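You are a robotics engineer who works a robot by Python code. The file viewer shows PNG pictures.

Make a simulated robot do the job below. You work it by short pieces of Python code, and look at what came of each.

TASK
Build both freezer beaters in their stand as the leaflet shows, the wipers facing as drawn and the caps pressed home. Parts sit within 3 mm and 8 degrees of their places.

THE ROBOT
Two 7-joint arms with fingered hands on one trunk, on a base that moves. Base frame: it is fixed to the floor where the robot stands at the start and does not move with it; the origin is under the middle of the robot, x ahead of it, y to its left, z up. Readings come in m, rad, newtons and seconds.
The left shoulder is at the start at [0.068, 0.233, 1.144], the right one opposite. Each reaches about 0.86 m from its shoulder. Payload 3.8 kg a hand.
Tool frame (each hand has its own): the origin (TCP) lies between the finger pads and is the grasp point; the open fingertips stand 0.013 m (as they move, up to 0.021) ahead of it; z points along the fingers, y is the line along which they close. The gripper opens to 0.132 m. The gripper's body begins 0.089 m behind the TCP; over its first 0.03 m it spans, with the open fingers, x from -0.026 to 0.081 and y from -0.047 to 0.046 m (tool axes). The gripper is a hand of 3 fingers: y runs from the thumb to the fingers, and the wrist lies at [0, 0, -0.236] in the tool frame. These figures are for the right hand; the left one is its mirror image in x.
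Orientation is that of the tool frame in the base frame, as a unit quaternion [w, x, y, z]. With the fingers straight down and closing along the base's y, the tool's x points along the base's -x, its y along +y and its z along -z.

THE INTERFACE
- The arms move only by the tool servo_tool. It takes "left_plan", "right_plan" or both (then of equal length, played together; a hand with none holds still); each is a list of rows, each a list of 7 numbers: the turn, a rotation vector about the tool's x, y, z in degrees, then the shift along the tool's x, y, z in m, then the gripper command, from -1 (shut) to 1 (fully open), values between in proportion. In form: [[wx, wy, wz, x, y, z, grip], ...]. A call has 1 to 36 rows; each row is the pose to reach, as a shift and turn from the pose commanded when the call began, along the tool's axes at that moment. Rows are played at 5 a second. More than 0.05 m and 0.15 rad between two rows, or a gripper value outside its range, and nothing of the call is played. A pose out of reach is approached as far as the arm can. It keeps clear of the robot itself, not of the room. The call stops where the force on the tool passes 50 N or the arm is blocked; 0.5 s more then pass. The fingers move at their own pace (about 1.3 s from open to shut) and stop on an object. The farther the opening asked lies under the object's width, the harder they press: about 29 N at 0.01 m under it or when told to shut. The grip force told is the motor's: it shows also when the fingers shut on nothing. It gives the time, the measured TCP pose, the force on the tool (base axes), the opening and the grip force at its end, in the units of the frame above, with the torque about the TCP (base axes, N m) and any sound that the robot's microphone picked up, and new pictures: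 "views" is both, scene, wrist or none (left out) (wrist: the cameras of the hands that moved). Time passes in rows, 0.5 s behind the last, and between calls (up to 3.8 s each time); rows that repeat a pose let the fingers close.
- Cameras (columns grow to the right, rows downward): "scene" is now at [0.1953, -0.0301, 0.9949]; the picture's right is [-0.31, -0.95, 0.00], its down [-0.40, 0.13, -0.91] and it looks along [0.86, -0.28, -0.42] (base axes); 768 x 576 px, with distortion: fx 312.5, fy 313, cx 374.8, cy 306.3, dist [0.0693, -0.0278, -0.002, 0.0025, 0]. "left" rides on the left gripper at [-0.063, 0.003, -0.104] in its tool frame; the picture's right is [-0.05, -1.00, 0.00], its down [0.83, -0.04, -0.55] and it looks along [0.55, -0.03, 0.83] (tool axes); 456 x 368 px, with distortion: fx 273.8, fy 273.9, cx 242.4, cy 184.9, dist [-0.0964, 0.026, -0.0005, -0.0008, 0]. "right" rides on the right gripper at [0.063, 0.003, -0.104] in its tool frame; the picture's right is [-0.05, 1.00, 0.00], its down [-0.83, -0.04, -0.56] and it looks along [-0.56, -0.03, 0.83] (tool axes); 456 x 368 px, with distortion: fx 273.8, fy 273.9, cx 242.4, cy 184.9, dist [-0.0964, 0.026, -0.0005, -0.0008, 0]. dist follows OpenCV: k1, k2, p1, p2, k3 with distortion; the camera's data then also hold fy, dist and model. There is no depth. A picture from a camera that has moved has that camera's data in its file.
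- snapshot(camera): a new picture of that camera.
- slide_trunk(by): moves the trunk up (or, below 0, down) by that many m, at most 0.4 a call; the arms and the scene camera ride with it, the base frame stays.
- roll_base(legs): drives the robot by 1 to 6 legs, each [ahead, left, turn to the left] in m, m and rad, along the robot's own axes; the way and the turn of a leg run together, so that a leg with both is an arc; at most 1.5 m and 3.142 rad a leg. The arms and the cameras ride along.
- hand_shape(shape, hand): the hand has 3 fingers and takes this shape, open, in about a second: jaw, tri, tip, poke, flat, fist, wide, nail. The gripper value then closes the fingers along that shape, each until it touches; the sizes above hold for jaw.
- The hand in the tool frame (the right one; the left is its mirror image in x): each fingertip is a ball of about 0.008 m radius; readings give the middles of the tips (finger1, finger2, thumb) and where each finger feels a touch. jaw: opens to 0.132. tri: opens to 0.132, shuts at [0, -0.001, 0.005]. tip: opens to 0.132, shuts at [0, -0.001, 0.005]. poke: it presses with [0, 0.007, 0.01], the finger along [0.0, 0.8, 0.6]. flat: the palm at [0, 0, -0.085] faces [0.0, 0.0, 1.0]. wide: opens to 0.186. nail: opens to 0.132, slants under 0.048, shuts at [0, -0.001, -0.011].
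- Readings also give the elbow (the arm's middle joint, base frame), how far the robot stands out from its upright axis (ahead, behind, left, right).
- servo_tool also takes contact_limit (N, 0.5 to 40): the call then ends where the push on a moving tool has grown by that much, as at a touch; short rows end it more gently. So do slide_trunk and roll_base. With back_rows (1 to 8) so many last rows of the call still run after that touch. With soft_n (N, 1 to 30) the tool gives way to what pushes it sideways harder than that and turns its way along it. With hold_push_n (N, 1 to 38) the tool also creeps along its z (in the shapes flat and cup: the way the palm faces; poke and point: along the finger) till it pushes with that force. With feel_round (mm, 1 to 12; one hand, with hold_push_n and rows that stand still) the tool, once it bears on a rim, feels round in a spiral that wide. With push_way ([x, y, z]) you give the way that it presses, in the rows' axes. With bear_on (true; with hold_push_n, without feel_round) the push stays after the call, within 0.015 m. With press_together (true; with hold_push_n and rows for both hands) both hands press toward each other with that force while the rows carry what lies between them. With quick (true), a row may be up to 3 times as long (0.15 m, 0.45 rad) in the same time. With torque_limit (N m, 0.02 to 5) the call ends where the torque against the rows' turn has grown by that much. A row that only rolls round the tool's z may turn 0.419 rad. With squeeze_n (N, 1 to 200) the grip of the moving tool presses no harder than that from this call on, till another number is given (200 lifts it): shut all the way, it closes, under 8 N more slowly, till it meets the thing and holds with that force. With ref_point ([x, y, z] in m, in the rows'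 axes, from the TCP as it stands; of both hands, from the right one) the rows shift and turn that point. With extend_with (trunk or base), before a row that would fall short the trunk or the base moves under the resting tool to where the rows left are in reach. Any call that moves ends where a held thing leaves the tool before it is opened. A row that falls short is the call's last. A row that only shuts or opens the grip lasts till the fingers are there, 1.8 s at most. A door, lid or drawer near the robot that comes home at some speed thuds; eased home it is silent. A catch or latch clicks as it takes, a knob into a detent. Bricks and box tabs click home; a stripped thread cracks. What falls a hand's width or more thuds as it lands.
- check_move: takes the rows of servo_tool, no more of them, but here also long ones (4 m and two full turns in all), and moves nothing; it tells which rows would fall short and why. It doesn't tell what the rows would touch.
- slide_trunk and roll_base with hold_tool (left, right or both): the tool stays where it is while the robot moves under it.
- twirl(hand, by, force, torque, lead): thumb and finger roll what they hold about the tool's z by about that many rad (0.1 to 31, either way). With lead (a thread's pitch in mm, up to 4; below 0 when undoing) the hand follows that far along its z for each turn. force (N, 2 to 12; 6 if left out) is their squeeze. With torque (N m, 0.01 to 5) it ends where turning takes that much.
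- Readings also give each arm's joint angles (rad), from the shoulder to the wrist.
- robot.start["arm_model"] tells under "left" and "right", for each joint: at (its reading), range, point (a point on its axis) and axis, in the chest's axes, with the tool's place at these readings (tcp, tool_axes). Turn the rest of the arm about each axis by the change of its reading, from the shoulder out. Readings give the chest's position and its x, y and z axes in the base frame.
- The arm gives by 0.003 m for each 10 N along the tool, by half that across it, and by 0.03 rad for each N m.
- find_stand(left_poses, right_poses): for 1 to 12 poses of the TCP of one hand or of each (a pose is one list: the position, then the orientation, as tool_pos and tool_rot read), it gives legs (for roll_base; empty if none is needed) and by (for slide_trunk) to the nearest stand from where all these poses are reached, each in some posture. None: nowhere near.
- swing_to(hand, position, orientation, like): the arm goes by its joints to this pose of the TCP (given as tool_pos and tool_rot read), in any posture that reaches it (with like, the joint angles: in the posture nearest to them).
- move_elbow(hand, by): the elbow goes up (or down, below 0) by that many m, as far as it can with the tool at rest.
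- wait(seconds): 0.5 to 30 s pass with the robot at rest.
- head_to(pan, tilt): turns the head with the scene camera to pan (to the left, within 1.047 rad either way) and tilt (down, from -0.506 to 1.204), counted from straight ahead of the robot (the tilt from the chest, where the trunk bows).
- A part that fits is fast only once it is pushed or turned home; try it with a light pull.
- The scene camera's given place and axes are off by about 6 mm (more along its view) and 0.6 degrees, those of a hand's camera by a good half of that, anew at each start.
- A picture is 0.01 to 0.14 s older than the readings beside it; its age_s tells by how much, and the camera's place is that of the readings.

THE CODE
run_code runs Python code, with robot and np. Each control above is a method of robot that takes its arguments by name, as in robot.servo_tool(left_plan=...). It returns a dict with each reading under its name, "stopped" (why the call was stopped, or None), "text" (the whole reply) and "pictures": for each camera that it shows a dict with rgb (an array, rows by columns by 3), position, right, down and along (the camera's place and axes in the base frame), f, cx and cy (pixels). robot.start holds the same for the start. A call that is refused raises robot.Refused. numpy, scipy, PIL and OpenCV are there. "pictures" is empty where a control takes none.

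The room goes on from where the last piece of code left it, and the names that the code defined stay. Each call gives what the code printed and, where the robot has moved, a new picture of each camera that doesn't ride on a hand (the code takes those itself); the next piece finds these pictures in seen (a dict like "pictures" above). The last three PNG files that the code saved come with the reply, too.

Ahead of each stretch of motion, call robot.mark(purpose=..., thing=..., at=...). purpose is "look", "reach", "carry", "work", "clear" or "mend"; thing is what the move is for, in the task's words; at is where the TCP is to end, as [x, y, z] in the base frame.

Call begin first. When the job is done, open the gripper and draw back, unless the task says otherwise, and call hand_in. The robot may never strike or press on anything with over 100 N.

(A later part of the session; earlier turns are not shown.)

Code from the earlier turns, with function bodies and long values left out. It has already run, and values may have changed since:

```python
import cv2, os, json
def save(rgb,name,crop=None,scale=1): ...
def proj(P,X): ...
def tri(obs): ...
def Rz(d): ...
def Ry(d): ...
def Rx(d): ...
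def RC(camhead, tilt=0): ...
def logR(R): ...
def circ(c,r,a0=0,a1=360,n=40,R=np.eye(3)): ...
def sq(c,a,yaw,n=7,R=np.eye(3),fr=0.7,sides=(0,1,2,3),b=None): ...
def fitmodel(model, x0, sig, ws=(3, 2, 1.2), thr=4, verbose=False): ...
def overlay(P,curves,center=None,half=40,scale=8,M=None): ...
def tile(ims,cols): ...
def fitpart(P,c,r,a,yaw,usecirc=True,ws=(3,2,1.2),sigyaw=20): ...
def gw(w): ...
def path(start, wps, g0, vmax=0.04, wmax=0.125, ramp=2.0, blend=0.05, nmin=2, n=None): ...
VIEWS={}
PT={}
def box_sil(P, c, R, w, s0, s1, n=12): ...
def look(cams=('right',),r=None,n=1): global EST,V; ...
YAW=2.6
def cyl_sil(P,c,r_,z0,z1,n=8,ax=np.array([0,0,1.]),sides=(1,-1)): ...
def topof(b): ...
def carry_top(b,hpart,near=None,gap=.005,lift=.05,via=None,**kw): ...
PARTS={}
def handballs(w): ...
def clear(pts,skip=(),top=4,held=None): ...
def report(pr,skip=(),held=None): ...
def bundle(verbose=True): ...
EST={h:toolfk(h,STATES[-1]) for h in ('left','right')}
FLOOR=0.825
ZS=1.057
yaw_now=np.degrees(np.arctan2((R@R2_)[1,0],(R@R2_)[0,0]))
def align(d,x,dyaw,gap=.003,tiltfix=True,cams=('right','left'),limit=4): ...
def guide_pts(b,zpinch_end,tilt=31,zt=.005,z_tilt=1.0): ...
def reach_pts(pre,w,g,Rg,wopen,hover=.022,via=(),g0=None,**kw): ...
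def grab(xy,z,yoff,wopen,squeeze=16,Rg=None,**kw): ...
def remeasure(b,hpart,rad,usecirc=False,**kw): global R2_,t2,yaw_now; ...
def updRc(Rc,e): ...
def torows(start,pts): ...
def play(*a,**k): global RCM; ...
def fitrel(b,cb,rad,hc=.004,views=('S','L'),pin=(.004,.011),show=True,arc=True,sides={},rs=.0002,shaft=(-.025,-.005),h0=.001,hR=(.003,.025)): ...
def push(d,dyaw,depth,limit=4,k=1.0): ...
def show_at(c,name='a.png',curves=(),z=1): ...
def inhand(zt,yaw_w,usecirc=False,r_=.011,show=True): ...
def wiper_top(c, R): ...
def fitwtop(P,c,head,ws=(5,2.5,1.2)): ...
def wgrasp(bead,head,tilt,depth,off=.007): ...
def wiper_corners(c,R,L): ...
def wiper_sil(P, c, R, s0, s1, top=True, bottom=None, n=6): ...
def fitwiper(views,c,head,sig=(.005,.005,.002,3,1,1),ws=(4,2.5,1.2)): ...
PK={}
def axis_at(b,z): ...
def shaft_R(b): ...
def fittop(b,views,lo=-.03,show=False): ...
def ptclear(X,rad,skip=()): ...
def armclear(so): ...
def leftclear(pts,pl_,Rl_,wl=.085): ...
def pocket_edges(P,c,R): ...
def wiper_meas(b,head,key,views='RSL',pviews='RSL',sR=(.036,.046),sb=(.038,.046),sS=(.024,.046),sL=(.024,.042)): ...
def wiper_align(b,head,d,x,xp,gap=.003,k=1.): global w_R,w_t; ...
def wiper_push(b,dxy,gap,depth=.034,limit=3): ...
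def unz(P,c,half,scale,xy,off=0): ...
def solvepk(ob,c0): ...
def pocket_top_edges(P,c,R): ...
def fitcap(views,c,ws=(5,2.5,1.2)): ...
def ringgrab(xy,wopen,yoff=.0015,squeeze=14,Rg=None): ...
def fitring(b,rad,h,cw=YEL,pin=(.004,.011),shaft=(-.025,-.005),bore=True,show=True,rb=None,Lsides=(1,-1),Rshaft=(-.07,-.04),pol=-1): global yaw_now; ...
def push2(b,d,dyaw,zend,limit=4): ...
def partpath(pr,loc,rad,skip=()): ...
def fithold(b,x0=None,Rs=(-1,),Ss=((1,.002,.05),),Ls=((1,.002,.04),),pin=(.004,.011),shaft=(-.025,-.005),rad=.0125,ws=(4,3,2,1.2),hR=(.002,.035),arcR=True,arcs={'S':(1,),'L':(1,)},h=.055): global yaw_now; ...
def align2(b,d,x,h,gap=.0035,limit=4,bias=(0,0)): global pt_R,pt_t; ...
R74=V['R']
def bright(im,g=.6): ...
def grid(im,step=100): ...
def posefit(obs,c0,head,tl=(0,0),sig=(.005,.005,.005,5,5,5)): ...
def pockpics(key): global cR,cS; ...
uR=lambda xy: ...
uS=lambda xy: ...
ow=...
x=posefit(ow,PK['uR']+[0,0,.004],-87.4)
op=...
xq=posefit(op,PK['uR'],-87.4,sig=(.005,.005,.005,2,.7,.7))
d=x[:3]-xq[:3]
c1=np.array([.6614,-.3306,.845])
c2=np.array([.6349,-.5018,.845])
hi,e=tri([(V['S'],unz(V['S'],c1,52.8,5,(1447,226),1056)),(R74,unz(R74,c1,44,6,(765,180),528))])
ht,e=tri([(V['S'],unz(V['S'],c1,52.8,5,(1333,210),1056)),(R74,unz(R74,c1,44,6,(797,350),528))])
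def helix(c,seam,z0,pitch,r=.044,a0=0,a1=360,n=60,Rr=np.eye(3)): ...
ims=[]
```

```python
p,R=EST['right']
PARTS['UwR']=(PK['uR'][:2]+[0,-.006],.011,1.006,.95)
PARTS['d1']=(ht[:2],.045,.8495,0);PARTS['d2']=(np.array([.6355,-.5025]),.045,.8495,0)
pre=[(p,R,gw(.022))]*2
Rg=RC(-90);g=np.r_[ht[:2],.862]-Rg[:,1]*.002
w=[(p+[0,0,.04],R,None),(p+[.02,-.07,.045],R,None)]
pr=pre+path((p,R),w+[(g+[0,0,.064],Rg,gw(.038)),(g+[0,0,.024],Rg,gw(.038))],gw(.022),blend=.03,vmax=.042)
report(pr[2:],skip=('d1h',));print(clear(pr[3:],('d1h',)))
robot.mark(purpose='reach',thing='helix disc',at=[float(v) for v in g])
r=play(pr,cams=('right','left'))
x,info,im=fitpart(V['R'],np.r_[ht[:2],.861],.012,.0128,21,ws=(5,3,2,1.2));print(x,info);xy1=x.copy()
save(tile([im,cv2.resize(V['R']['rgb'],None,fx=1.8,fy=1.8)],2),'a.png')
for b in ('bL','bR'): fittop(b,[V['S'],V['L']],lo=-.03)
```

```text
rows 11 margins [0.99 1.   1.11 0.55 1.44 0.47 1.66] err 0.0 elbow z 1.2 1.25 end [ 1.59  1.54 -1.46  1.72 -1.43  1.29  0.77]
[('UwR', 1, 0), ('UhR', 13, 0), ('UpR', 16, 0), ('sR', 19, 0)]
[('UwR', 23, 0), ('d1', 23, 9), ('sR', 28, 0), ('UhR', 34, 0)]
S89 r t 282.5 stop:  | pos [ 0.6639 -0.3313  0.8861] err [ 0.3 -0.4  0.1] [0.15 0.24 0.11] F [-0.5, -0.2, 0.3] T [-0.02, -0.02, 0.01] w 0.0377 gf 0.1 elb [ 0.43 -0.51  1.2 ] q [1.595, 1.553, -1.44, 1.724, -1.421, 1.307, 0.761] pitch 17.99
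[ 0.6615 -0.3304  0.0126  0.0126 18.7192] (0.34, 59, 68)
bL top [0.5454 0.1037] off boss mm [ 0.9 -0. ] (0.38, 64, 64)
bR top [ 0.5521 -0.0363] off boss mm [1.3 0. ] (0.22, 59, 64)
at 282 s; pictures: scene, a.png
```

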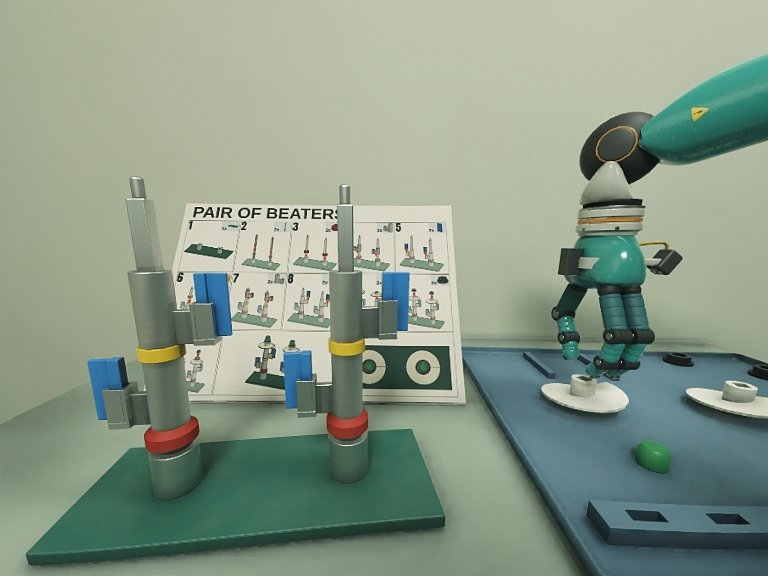

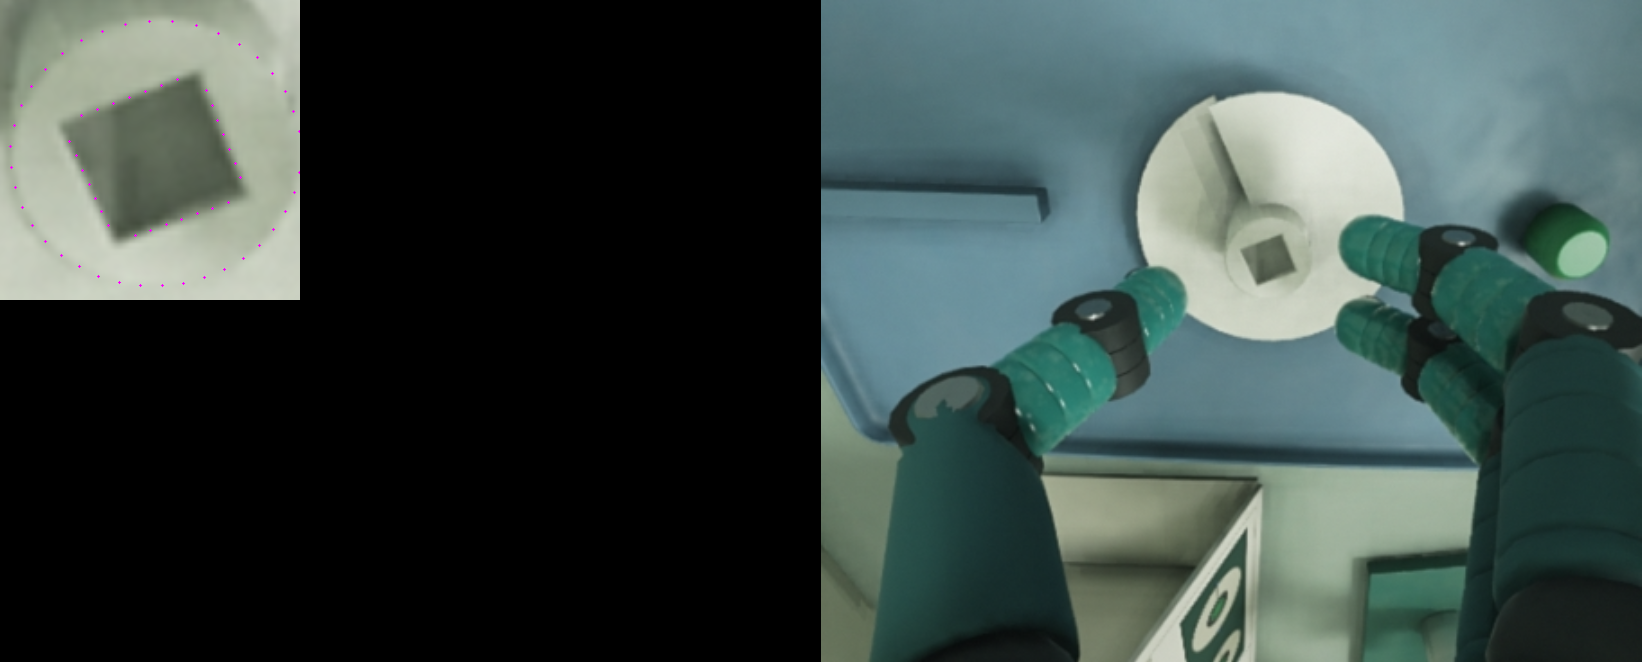

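```python
r=grab(xy1[:2],.862,.002,.038,16,Rg=RC(-90))
p,R=EST['right'];pt_t,pt_R,im=inhand(.861-p[2],-71.3,False,.0126)
save(tile([im,V['R']['rgb']],2),'a.png',scale=1.5)
PARTS.pop('d1');PARTS.pop('d1h')
pr=carry_top('bL',.036,near=RC(-106),gap=.007);print(clear(pr,held=.025),leftclear(pr,*EST['left']),np.round(pr[-1][0],4))
Rw=R@pt_R;print(np.degrees(np.arctan2(Rw[1,0],Rw[0,0])),np.degrees(np.arctan2((pr[-1][1]@pt_R)[1,0],(pr[-1][1]@pt_R)[0,0])))
loc=[pt_t+pt_R@[r_*np.cos(a),r_*np.sin(a),-.034] for a in np.linspace(0,2*np.pi,16) for r_ in (.0,.025,.044)];print(partpath(pr,loc,.002))
```

```text
S90 r t 285.1 stop:  | pos [ 0.6609 -0.3316  0.8616] err [-2.6 -1.2 -0.4] [ 0.13  0.25 -0.04] F [0.3, 0.2, 0.4] T [0.01, 0.0, -0.01] w 0.0184 gf 11.1 elb [ 0.44 -0.51  1.19] q [1.609, 1.545, -1.517, 1.733, -1.433, 1.237, 0.773] pitch 18.33
  >> right_mean force: [0.31, 0.0, -0.02] | right_touch: [[0.0075, 0.0123, 0.0051], [-0.0084, 0.0119, 0.0056], [0.0015, -0.011, 0.0036]]
in hand [-0.6  2.2  0.6] yaw -71.5 side 12.8 (0.2, 28, 28)
rows 17 margins [0.66 0.97 1.06 0.58 1.44 0.25 1.22] err 0.0 elbow z 1.2 1.31 end [ 2.31  0.56 -1.37  1.28 -1.14  1.7   1.77]
[('sL', 33, 16), ('sR', 46, 11), ('g1', 64, 0), ('UwR', 92, 7)] 161 [0.5473 0.1024 1.1146]
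-71.48128302102258 -87.40000000000003
[('sL', 6, 672), ('sR', 21, 407), ('UwR', 60, 314)]
at 285 s; pictures: scene, a.png
```

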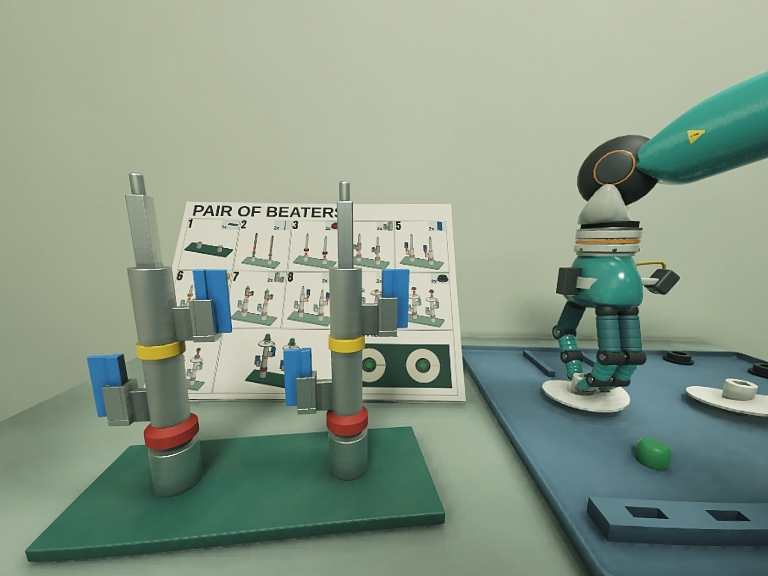

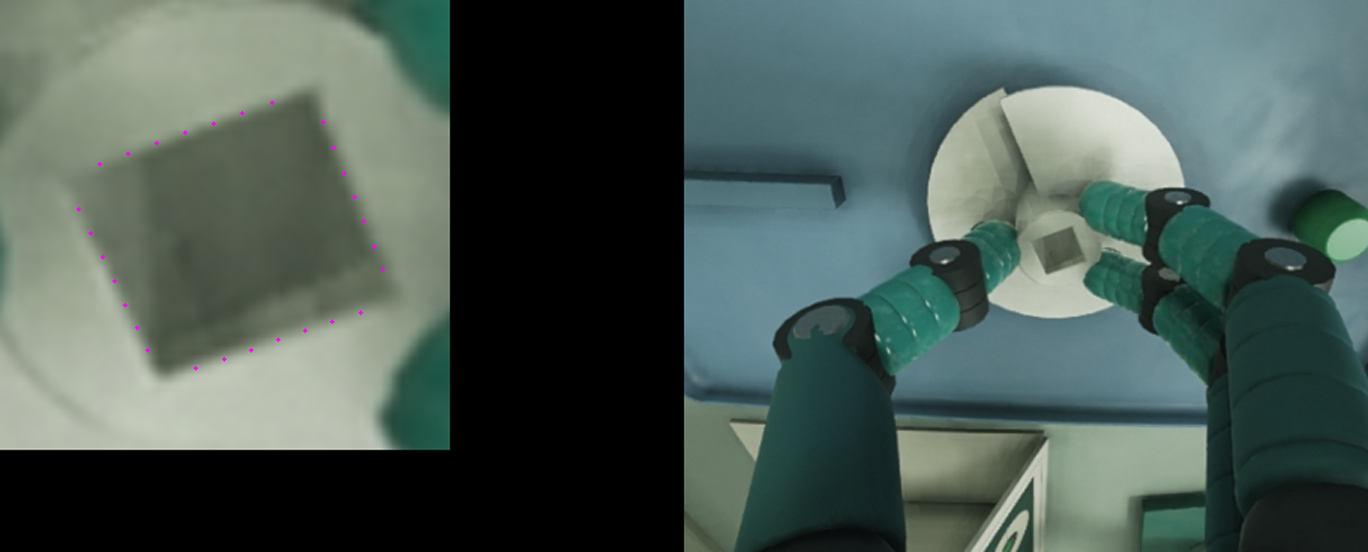

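```python
robot.mark(purpose='carry',thing='helix disc',at=[float(PT['bL'][0]),float(PT['bL'][1]),1.044])
r=play(pr,cams=('right','left'))
p,R=EST['right'];cb=p+R@pt_t-[0,0,.036];T=topof('bL')
cv_=[circ(cb,.0126,n=24)[0],sq(cb,.0128,YAW)[0],helix(cb,-87.4,.0045,.02)[0],sq(T,.012,YAW)[0]]
save(tile([overlay(V['S'],cv_,center=proj(V['S'],T+[0,0,.02])[0],half=(85,55),scale=6),overlay(V['L'],cv_,center=proj(V['L'],T+[0,0,.02])[0],half=(55,47),scale=7)[::-1,::-1]],2)[:,:1790],'a.png')
save(V['R']['rgb'],'b.png',scale=1.6)
```

```text
S91 r t 289.0 stop:  | pos [0.551  0.1064 1.1135] err [ 3.7  4.  -1.1] [-0.07 -0.23 -0.01] F [0.1, 0.3, -0.6] T [0.03, 0.0, -0.03] w 0.0176 gf 16.0 elb [ 0.5  -0.18  1.3 ] q [2.248, 0.534, -1.333, 1.248, -1.183, 1.717, 1.765] pitch 16.93
  >> right_touch: [[0.0073, 0.0119, 0.0051], [-0.008, 0.0121, 0.0052], [0.0014, -0.0114, 0.0036]]
at 289 s; pictures: scene, a.png, b.png
```

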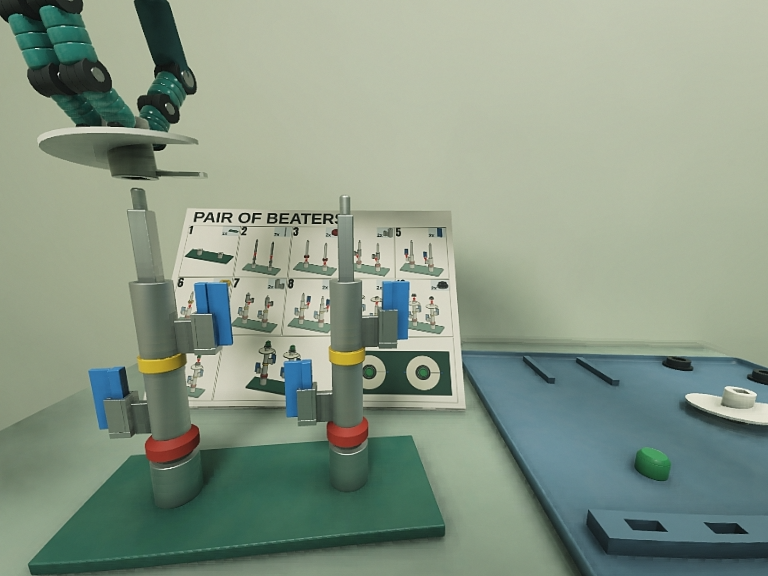

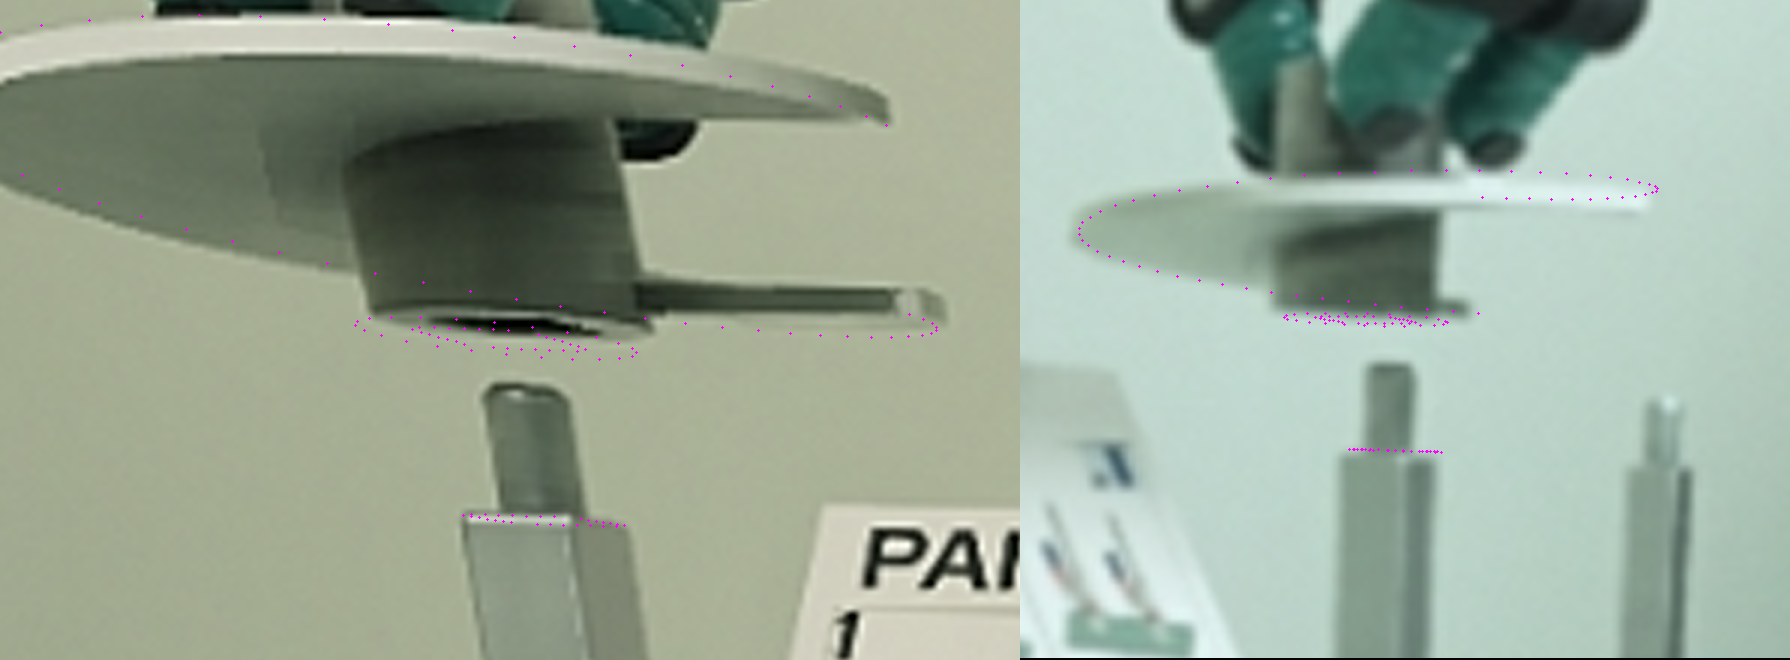

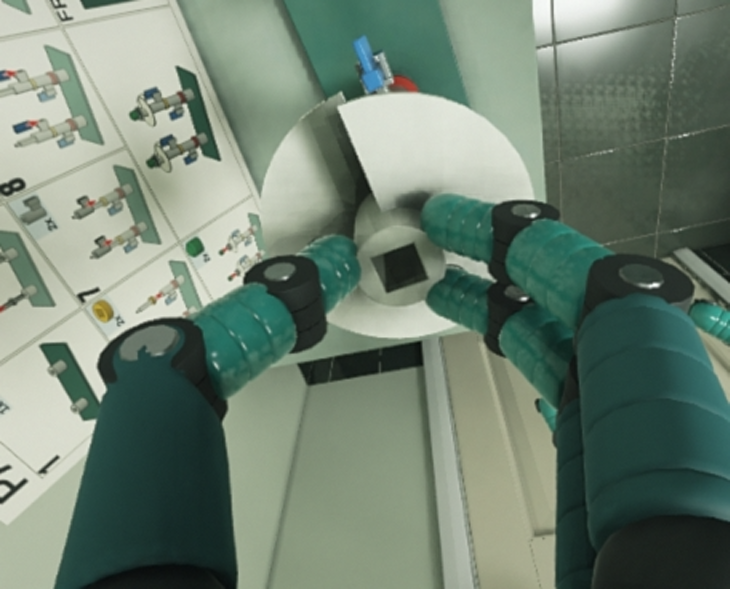

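```python
def fitdisc(b,pin=(.004,.011),shaft=(-.025,-.005),Ss=((1,.001,.011),(-1,.006,.014)),Ls=((1,.0005,.003),(-1,.004,.014),(1,.023,.03)),rad=.0126,h=.036,dz=0,ws=(4,3,2,1.2)):
    global yaw_now
    p,R=EST['right'];ct=p+R@pt_t;Rw=R@pt_R;y0=np.degrees(np.arctan2(Rw[1,0],Rw[0,0]));T=topof(b)
    xx,info,im=fitpart(V['R'],ct,rad,.0128,y0,False,ws=(3,2,1.2));yaw_now=(xx[4]-YAW+45)%90-45+YAW
    tl=np.degrees(logR(Rw@Rz(y0).T))[:2]
    def model(x):
        c=np.array(x[:3]);Rr=Rx(x[3])@Ry(x[4]);t=np.r_[x[6:8],x[5]];o=[]
        for k,sp in (('S',Ss),('L',Ls)):
            P=V[k];hd=np.degrees(np.arctan2(*(c-P['position'])[1::-1]))
            for s_,a,b_ in sp:o+=[(P,e,0) for e in cyl_sil(P,c,x[8],a,b_,max(4,int((b_-a)/.0015)),Rr[:,2],(s_,))]
            below=P['position'][2]<c[2];a0=hd if below else hd+180
            X,Tt,N=circ(c,x[8],a0-80,a0+80,26,Rr);N=N*.2-Rr[:,2]
            u=np.cross([0,0,1.],c-P['position']);lat=(X-c)@u/np.linalg.norm(u)/x[8];m=(np.abs(lat)>.45)&(np.abs(lat)<.9)
            o.append((P,(X[m],Tt[m],N[m]),0))
            if pin: o+=[(P,e,0) for e in cyl_sil(P,t,.004,pin[0],pin[1],6)]
            if shaft: o+=[(P,e,0) for e in box_sil(P,t,Rz(YAW),.01175,shaft[0],shaft[1],8)]
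        return o
    cb=ct-(Rx(tl[0])@Ry(tl[1]))[:,2]*h+[0,0,dz]
    x,info=fitmodel(model,[*cb,*tl,ZS,*T[:2],rad],[.005,.005,.003,1,1,.0001,.003,.003,.0003],ws=ws,thr=3)
    d=np.r_[x[:2]-x[6:8],x[2]-ZS]
    print('part-pin mm',np.round(d*1e3,2),'tilt',np.round(x[3:5],1),'yaw',round(yaw_now,1),'r',round(x[8]*1e3,1),'pin-known',np.round((x[6:8]-T[:2])*1e3,2),'fit-guess',np.round((x[:3]-cb)*1e3,2),info)
    md=model(x)
    save(tile([overlay(V[k],[m[1][0] for m in md if m[0] is V[k]],center=proj(V[k],T+[0,0,.015])[0],half=h_,scale=s_)[::d_,::d_] for k,h_,s_,d_ in (('S',45,8,1),('L',36,10,-1))],2),'a.png')
    x[5]=yaw_now
    return d,x
d,x=fitdisc('bL',dz=.001)
```

```text
part-pin mm [ 5.07  3.14 21.81] tilt [-0.1 -1.2] yaw 2.6 r 12.8 pin-known [1.01 0.61] fit-guess [ 2.22 -0.17  0.92] (0.34, 104, 105)
at 289 s; pictures: a.png
```

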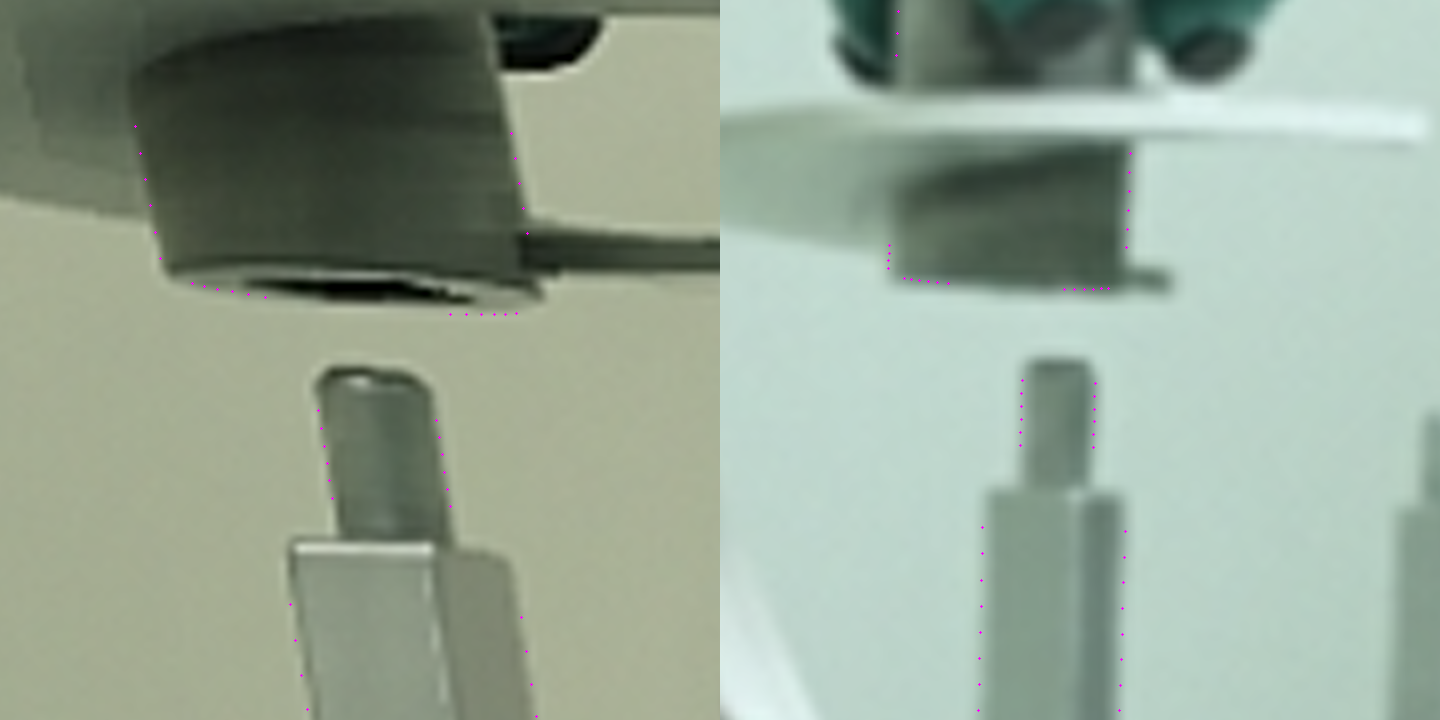

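```python
keep=(pt_t.copy(),pt_R.copy());x[4]*=.6
r=align2('bL',d*[.92,.92,1],x,.036)
pt_t,pt_R=keep
d,x=fitdisc('bL',pin=None,shaft=(-.022,-.003),dz=.001)
```

```text
S92 r t 290.5 stop:  | pos [0.546  0.1026 1.0941] err [-1.  -0.9 -1. ] [ 0.   -0.32 -0.13] F [0.2, -0.5, -0.4] T [-0.02, 0.0, -0.01] w 0.0176 gf 15.7 elb [ 0.5  -0.19  1.29] q [2.215, 0.553, -1.339, 1.314, -1.189, 1.682, 1.798] pitch 16.93
  >> right_touch: [[0.0079, 0.0125, 0.0048], [-0.0079, 0.0122, 0.0051], [0.001, -0.011, 0.0041]]
part-pin mm [-1.19  0.35  1.47] tilt [4.6 1.9] yaw 2.4 r 12.7 pin-known [1.01 0.45] fit-guess [ 1.43  0.62 -0.09] (0.41, 74, 81)
at 291 s; pictures: scene, a.png
```

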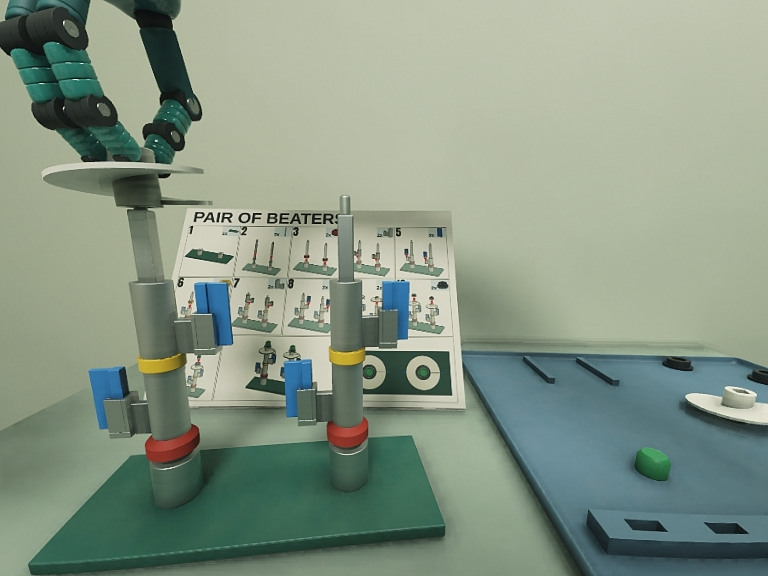

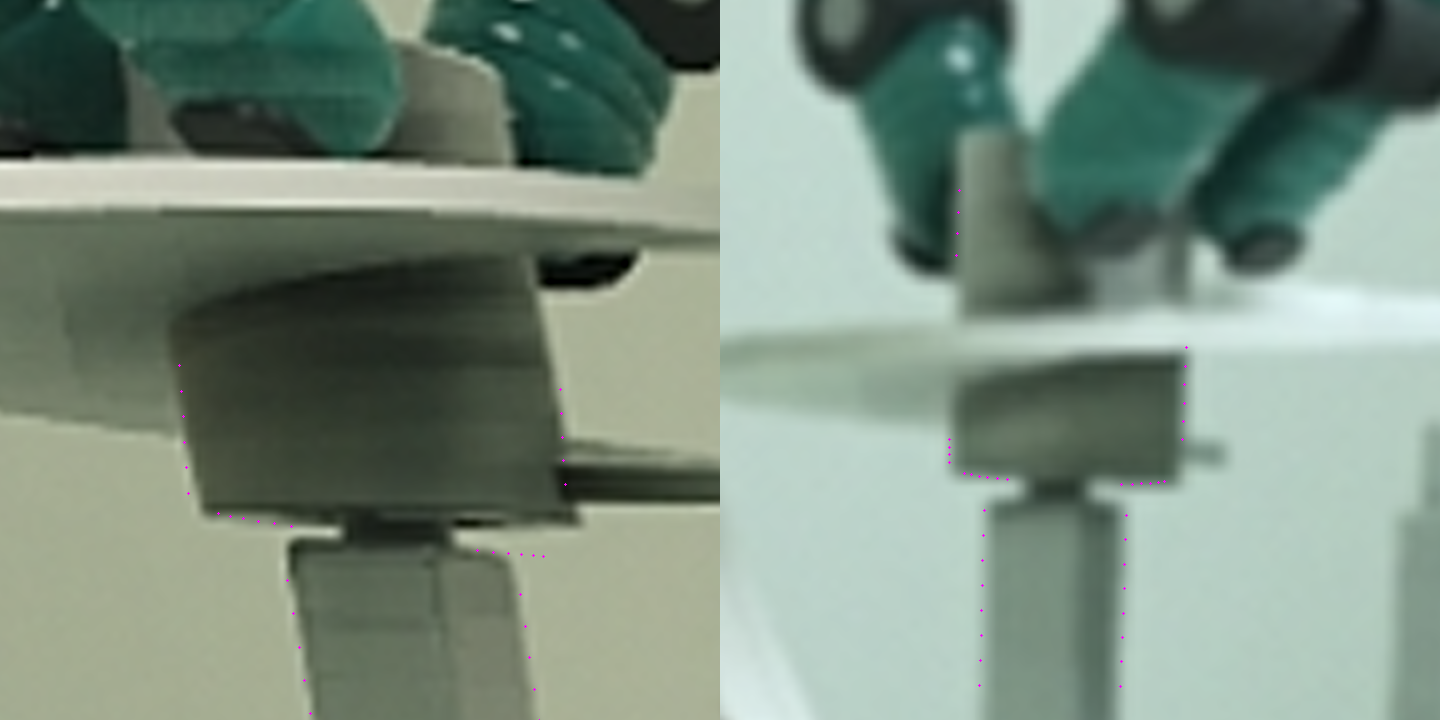

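```python
r=push2('bL',np.array([-.0011,-.0003,.0022]),.1,1.038)
show_at(np.r_[topof('bL')[:2],1.025],z=1.5)
```

```text
S93 r t 294.5 stop: stopped in row 16 (right hand): the force on the tool change | pos [0.5466 0.1022 1.0428] err [-0.2 -0.8  4.8] [ 0.01  0.15 -0.05] F [-0.2, 0.2, 1.4] T [0.01, 0.03, 0.01] w 0.0179 gf 15.9 elb [ 0.51 -0.2   1.26] q [2.138, 0.555, -1.374, 1.391, -1.243, 1.597, 1.829] pitch 16.93
  >> right_touch: [[0.0081, 0.0121, 0.0052], [-0.0076, 0.0121, 0.0049], [0.0011, -0.0118, 0.0036]]
bottom below shoulder 49.1
at 294 s; pictures: scene, a.png
```

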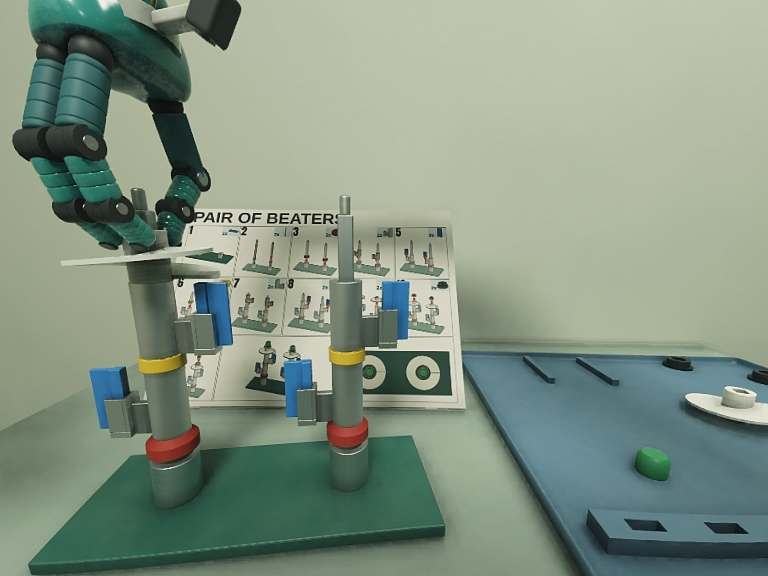

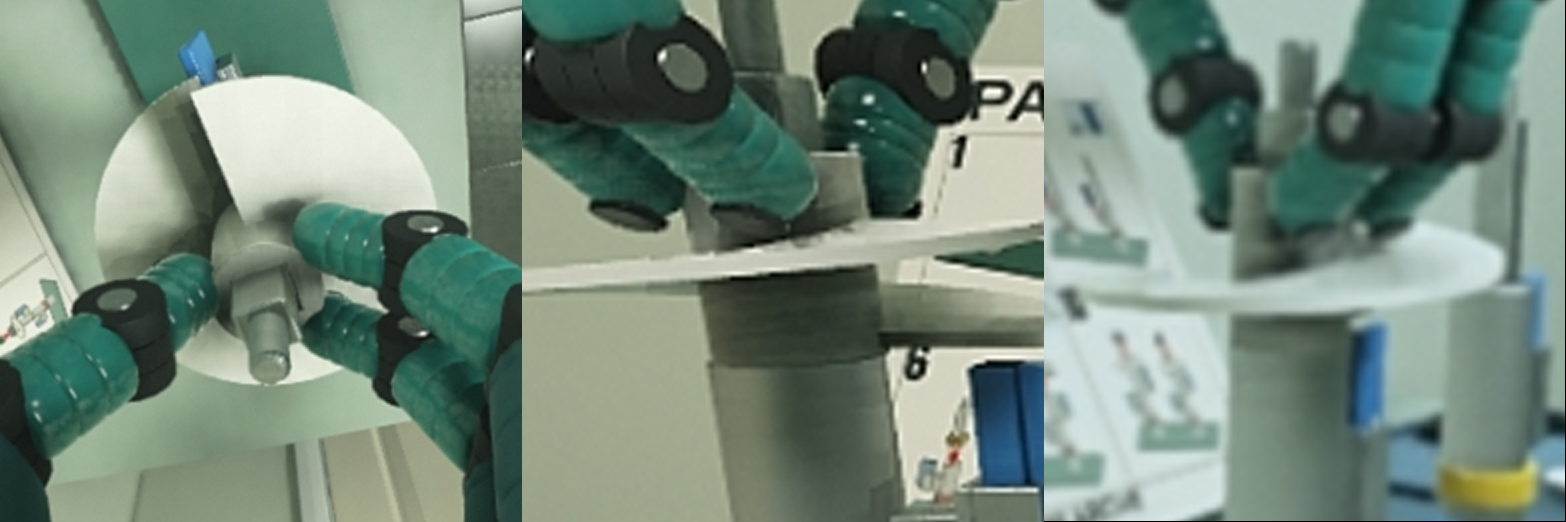

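```python
p,R=EST['right']
PARTS['dL']=(topof('bL')[:2],.045,1.031,1.007);PARTS['dLh']=(topof('bL')[:2],.0128,1.043,1.007)
pre=[(p,R,gw(.036))]*2
Rg=RC(-123);g=np.r_[.6355,-.5025,.862]-Rg[:,1]*.002
w=[(np.r_[p[:2],1.08],R,None),(np.r_[p[:2],1.115],R,None),([.55,-.075,1.115],R,None)]
pr=pre+path((p,R),w+[(g+[0,0,.064],Rg,gw(.038)),(g+[0,0,.024],Rg,gw(.038))],gw(.036),blend=.04,vmax=.045)
report(pr[2:],skip=('d2h','dL','dLh'))
cl=clear(pr,('d2h','dL','dLh'))
if cl[0][1]>=4:
    robot.mark(purpose='reach',thing='helix disc',at=[float(v) for v in g])
    r=play(pr,cams=('right','left'))
    x,info,im=fitpart(V['R'],np.r_[.6355,-.5025,.861],.0126,.0128,-110,ws=(5,3,2,1.2));print(x,info);xy1=x.copy()
    save(tile([im,cv2.resize(V['R']['rgb'],None,fx=1.8,fy=1.8)],2),'a.png')
    for b in ('bR',): fittop(b,[V['S'],V['L']],lo=-.03)
```

```text
rows 19 margins [0.74 0.71 0.99 0.53 1.55 0.28 1.18] err 0.0 elbow z 1.22 1.3 end [ 1.51  1.82 -1.58  1.58 -1.29  1.19  0.86]
[('sL', 12, 0), ('d2', 23, 18), ('sR', 32, 5), ('UhL', 36, 0)]
S94 r t 300.1 stop:  | pos [ 0.6369 -0.5034  0.8865] err [-0.3  0.2  0.5] [-0.26  0.28 -0.05] F [0.9, -1.0, 0.0] T [-0.02, -0.02, 0.0] w 0.0374 gf 0.0 elb [ 0.36 -0.56  1.22] q [1.468, 1.808, -1.543, 1.574, -1.292, 1.199, 0.871] pitch 16.45
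[   0.6364   -0.5017    0.0127    0.0126 -115.4968] (0.3, 60, 68)
bR top [ 0.5511 -0.0364] off boss mm [ 0.4 -0. ] (0.33, 62, 64)
at 300 s; pictures: scene, a.png
```

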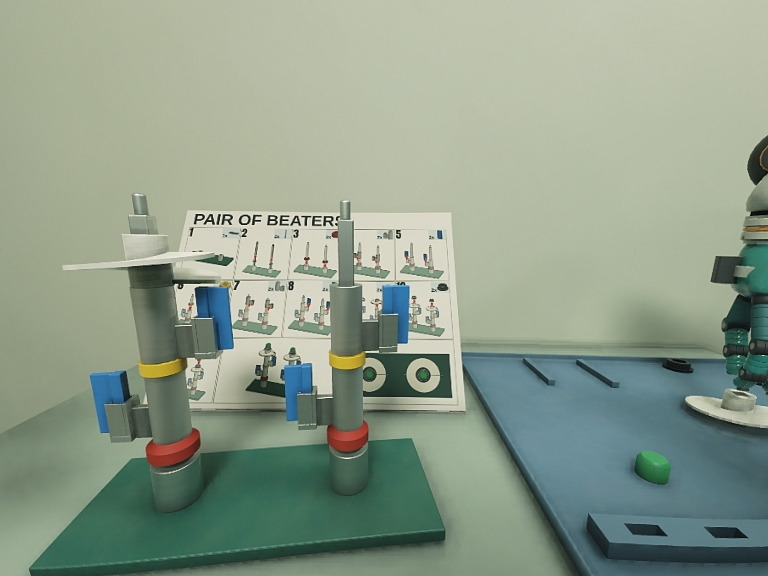

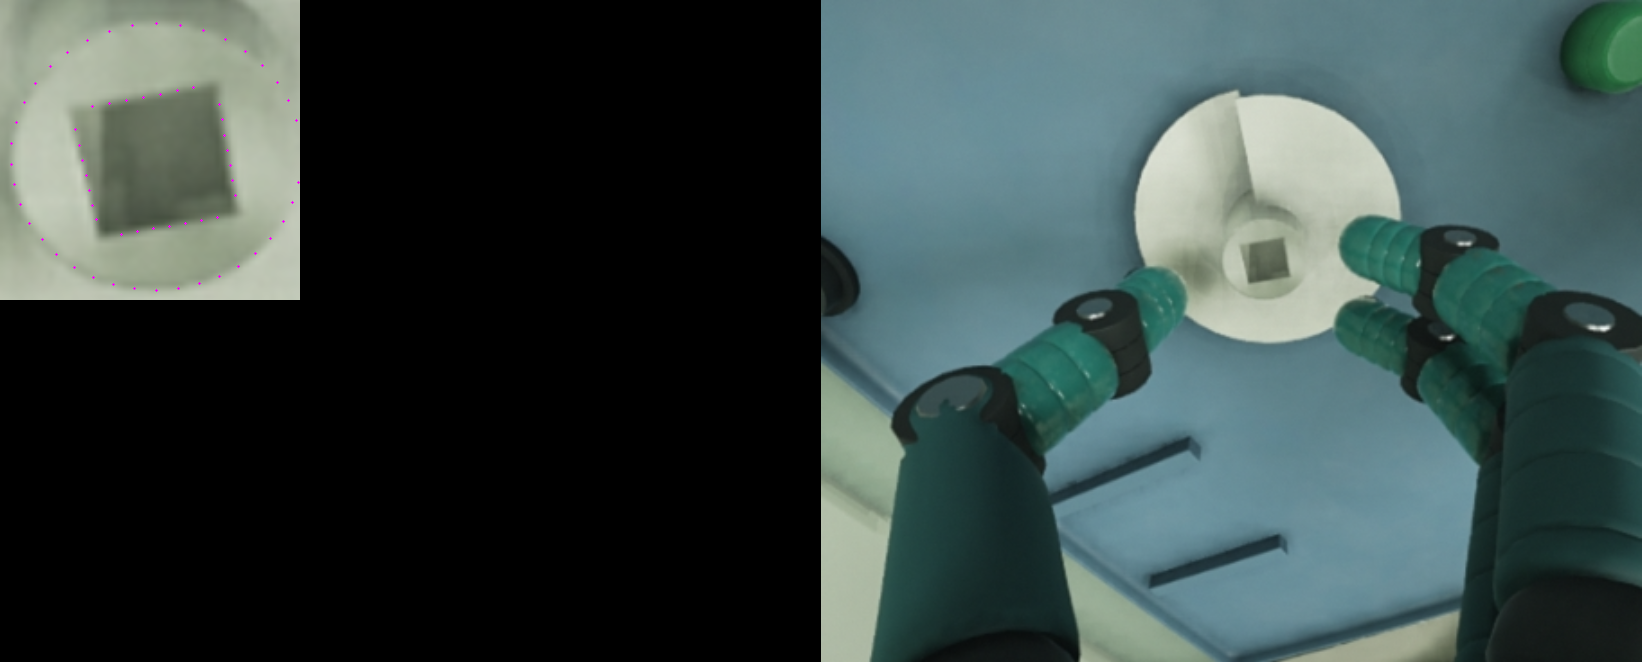

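```python
r=grab(xy1[:2],.862,.002,.038,16,Rg=RC(-132))
p,R=EST['right'];pt_t,pt_R,im=inhand(.861-p[2],-115.5,False,.0126)
save(tile([im,V['R']['rgb']],2),'a.png',scale=1.5)
PARTS.pop('d2');PARTS.pop('d2h')
pr=carry_top('bR',.036,near=RC(-104),gap=.007);print(clear(pr,held=.025),np.round(pr[-1][0],4))
Rw=R@pt_R;print(np.degrees(np.arctan2(Rw[1,0],Rw[0,0])),np.degrees(np.arctan2((pr[-1][1]@pt_R)[1,0],(pr[-1][1]@pt_R)[0,0])))
loc=[pt_t+pt_R@[r_*np.cos(a),r_*np.sin(a),-.034] for a in np.linspace(0,2*np.pi,16) for r_ in (.0,.025,.044)];print(partpath(pr,loc,.002))
```

```text
S95 r t 302.7 stop:  | pos [ 0.6371 -0.5025  0.8609] err [-0.8  0.6 -1.1] [-0.17 -0.19  0.17] F [0.7, 0.4, -0.1] T [-0.02, -0.01, 0.01] w 0.0178 gf 11.8 elb [ 0.37 -0.55  1.22] q [1.424, 1.782, -1.562, 1.571, -1.299, 1.124, 1.03] pitch 16.45
  >> right_mean force: [0.18, -0.15, 0.31] | right_touch: [[0.0084, 0.0135, 0.0051], [-0.008, 0.0137, 0.0054], [-0.0001, -0.0099, 0.0048]]
in hand [ 0.2  4.1 -0.1] yaw -115.2 side 12.7 (0.28, 28, 28)
rows 16 margins [0.85 0.72 1.01 0.52 1.53 0.22 1.22] err 0.0 elbow z 1.22 1.29 end [ 2.11  0.96 -1.23  1.71 -1.18  1.75  1.76]
[('sR', 31, 15), ('g2', 75, 0), ('UhR', 94, 15), ('UwR', 98, 15)] [ 0.5552 -0.0372  1.1139]
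-115.24843979803144 -87.39999999999999
[('sR', 6, 624), ('dL', 70, 647), ('UhR', 71, 624)]
at 303 s; pictures: scene, a.png
```

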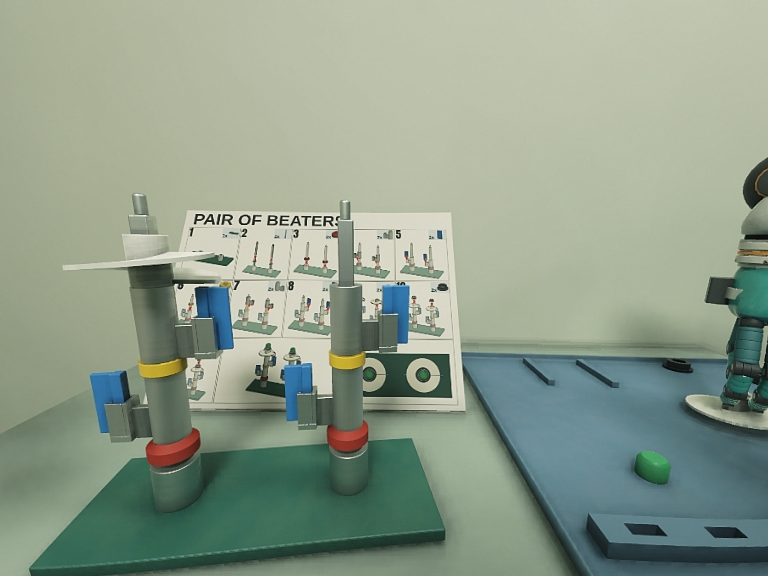

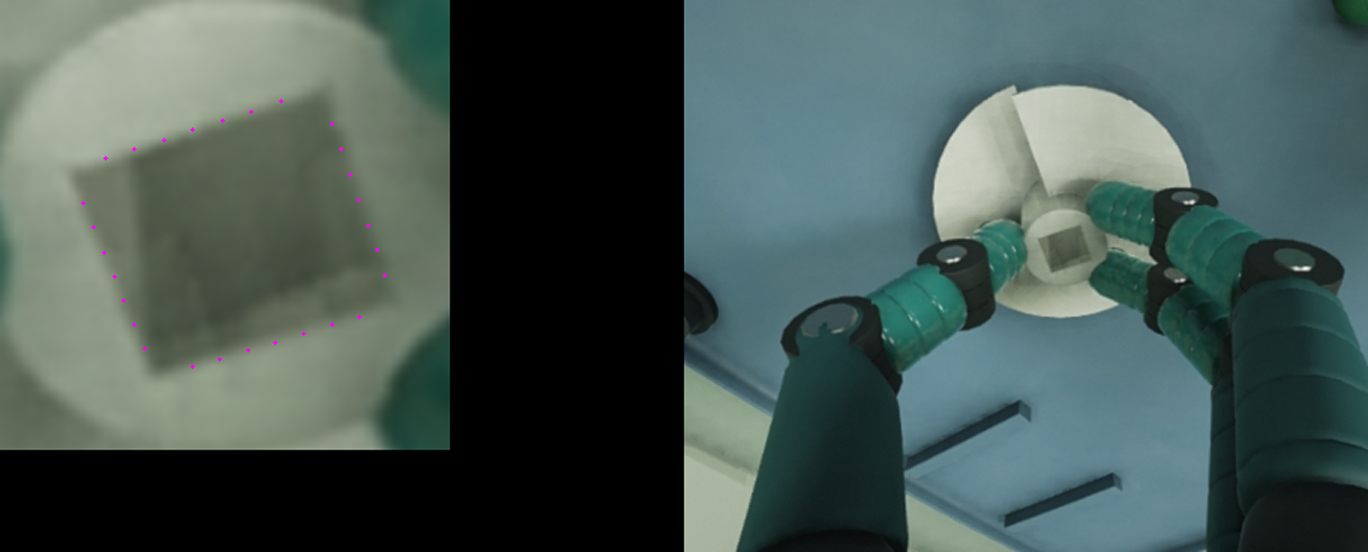

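```python
robot.mark(purpose='carry',thing='helix disc',at=[float(PT['bR'][0]),float(PT['bR'][1]),1.043])
r=play(pr,cams=('right','left'))
d,x=fitdisc('bR',dz=.001,Ss=((1,.001,.009),(-1,.006,.014)))
```

```text
S96 r t 306.6 stop:  | pos [ 0.5582 -0.0379  1.1138] err [ 3.  -0.7 -0.2] [ 0.32  0.13 -0.17] F [0.5, -0.2, -0.3] T [-0.03, 0.04, 0.02] w 0.0172 gf 16.1 elb [ 0.51 -0.33  1.29] q [2.168, 0.981, -1.278, 1.703, -1.147, 1.73, 1.745] pitch 17.51
  >> right_touch: [[0.0078, 0.0138, 0.0053], [-0.0081, 0.0139, 0.0055], [-0.0001, -0.0086, 0.0038]]
part-pin mm [ 3.95  0.48 21.63] tilt [ 3.9 -0.3] yaw 1.8 r 12.7 pin-known [1.64 0.14] fit-guess [ 2.62  1.13 -0.23] (0.37, 101, 104)
at 307 s; pictures: scene, a.png
```

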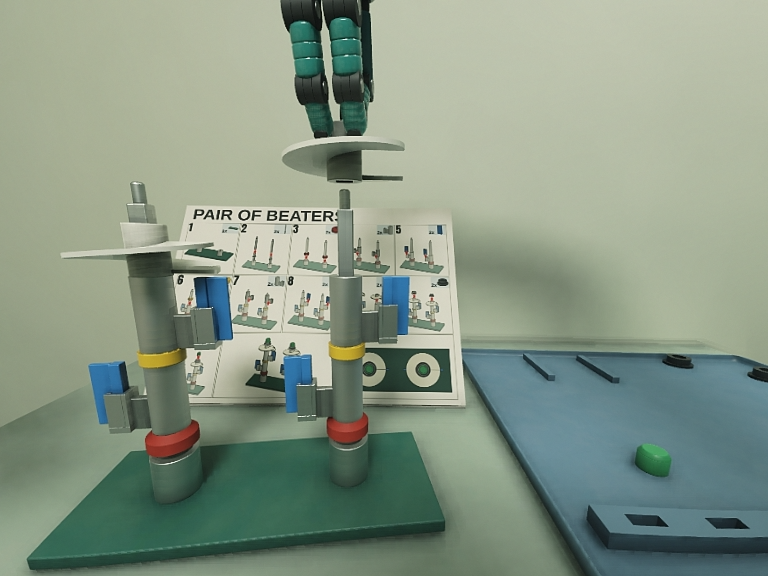

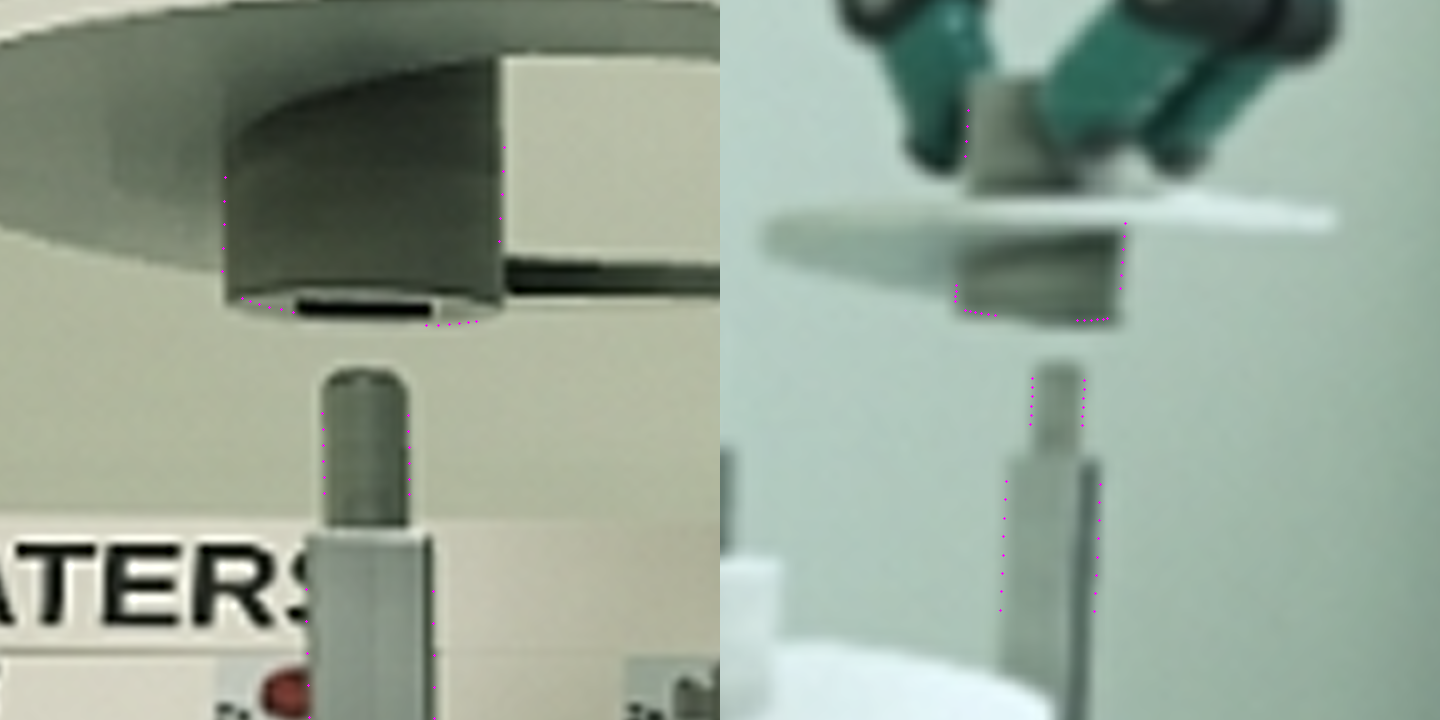

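```python
keep=(pt_t.copy(),pt_R.copy());x[3]=1.3;x[5]=2.0
r=align2('bR',np.array([.0033,.0001,.0215]),x,.036)
pt_t,pt_R=keep
d,x=fitdisc('bR',pin=None,shaft=(-.014,-.003),dz=.001,Ss=((1,.001,.009),(-1,.006,.014)))
```

```text
S97 r t 307.9 stop:  | pos [ 0.5529 -0.0369  1.0957] err [-2.3  0.3 -0. ] [ 0.01 -0.19  0.22] F [-0.9, 0.0, -1.1] T [0.02, 0.02, 0.02] w 0.0173 gf 15.7 elb [ 0.51 -0.33  1.29] q [2.147, 0.969, -1.292, 1.737, -1.164, 1.714, 1.759] pitch 17.5
  >> right_touch: [[0.0072, 0.0144, 0.0046], [-0.0084, 0.0136, 0.0052], [0.001, -0.0078, 0.0044]]
part-pin mm [-0.19  0.21  3.76] tilt [ 0.  -1.8] yaw 2.7 r 12.8 pin-known [1.5  0.21] fit-guess [ 3.81  0.79 -0.07] (0.44, 78, 80)
at 308 s; pictures: scene, a.png
```

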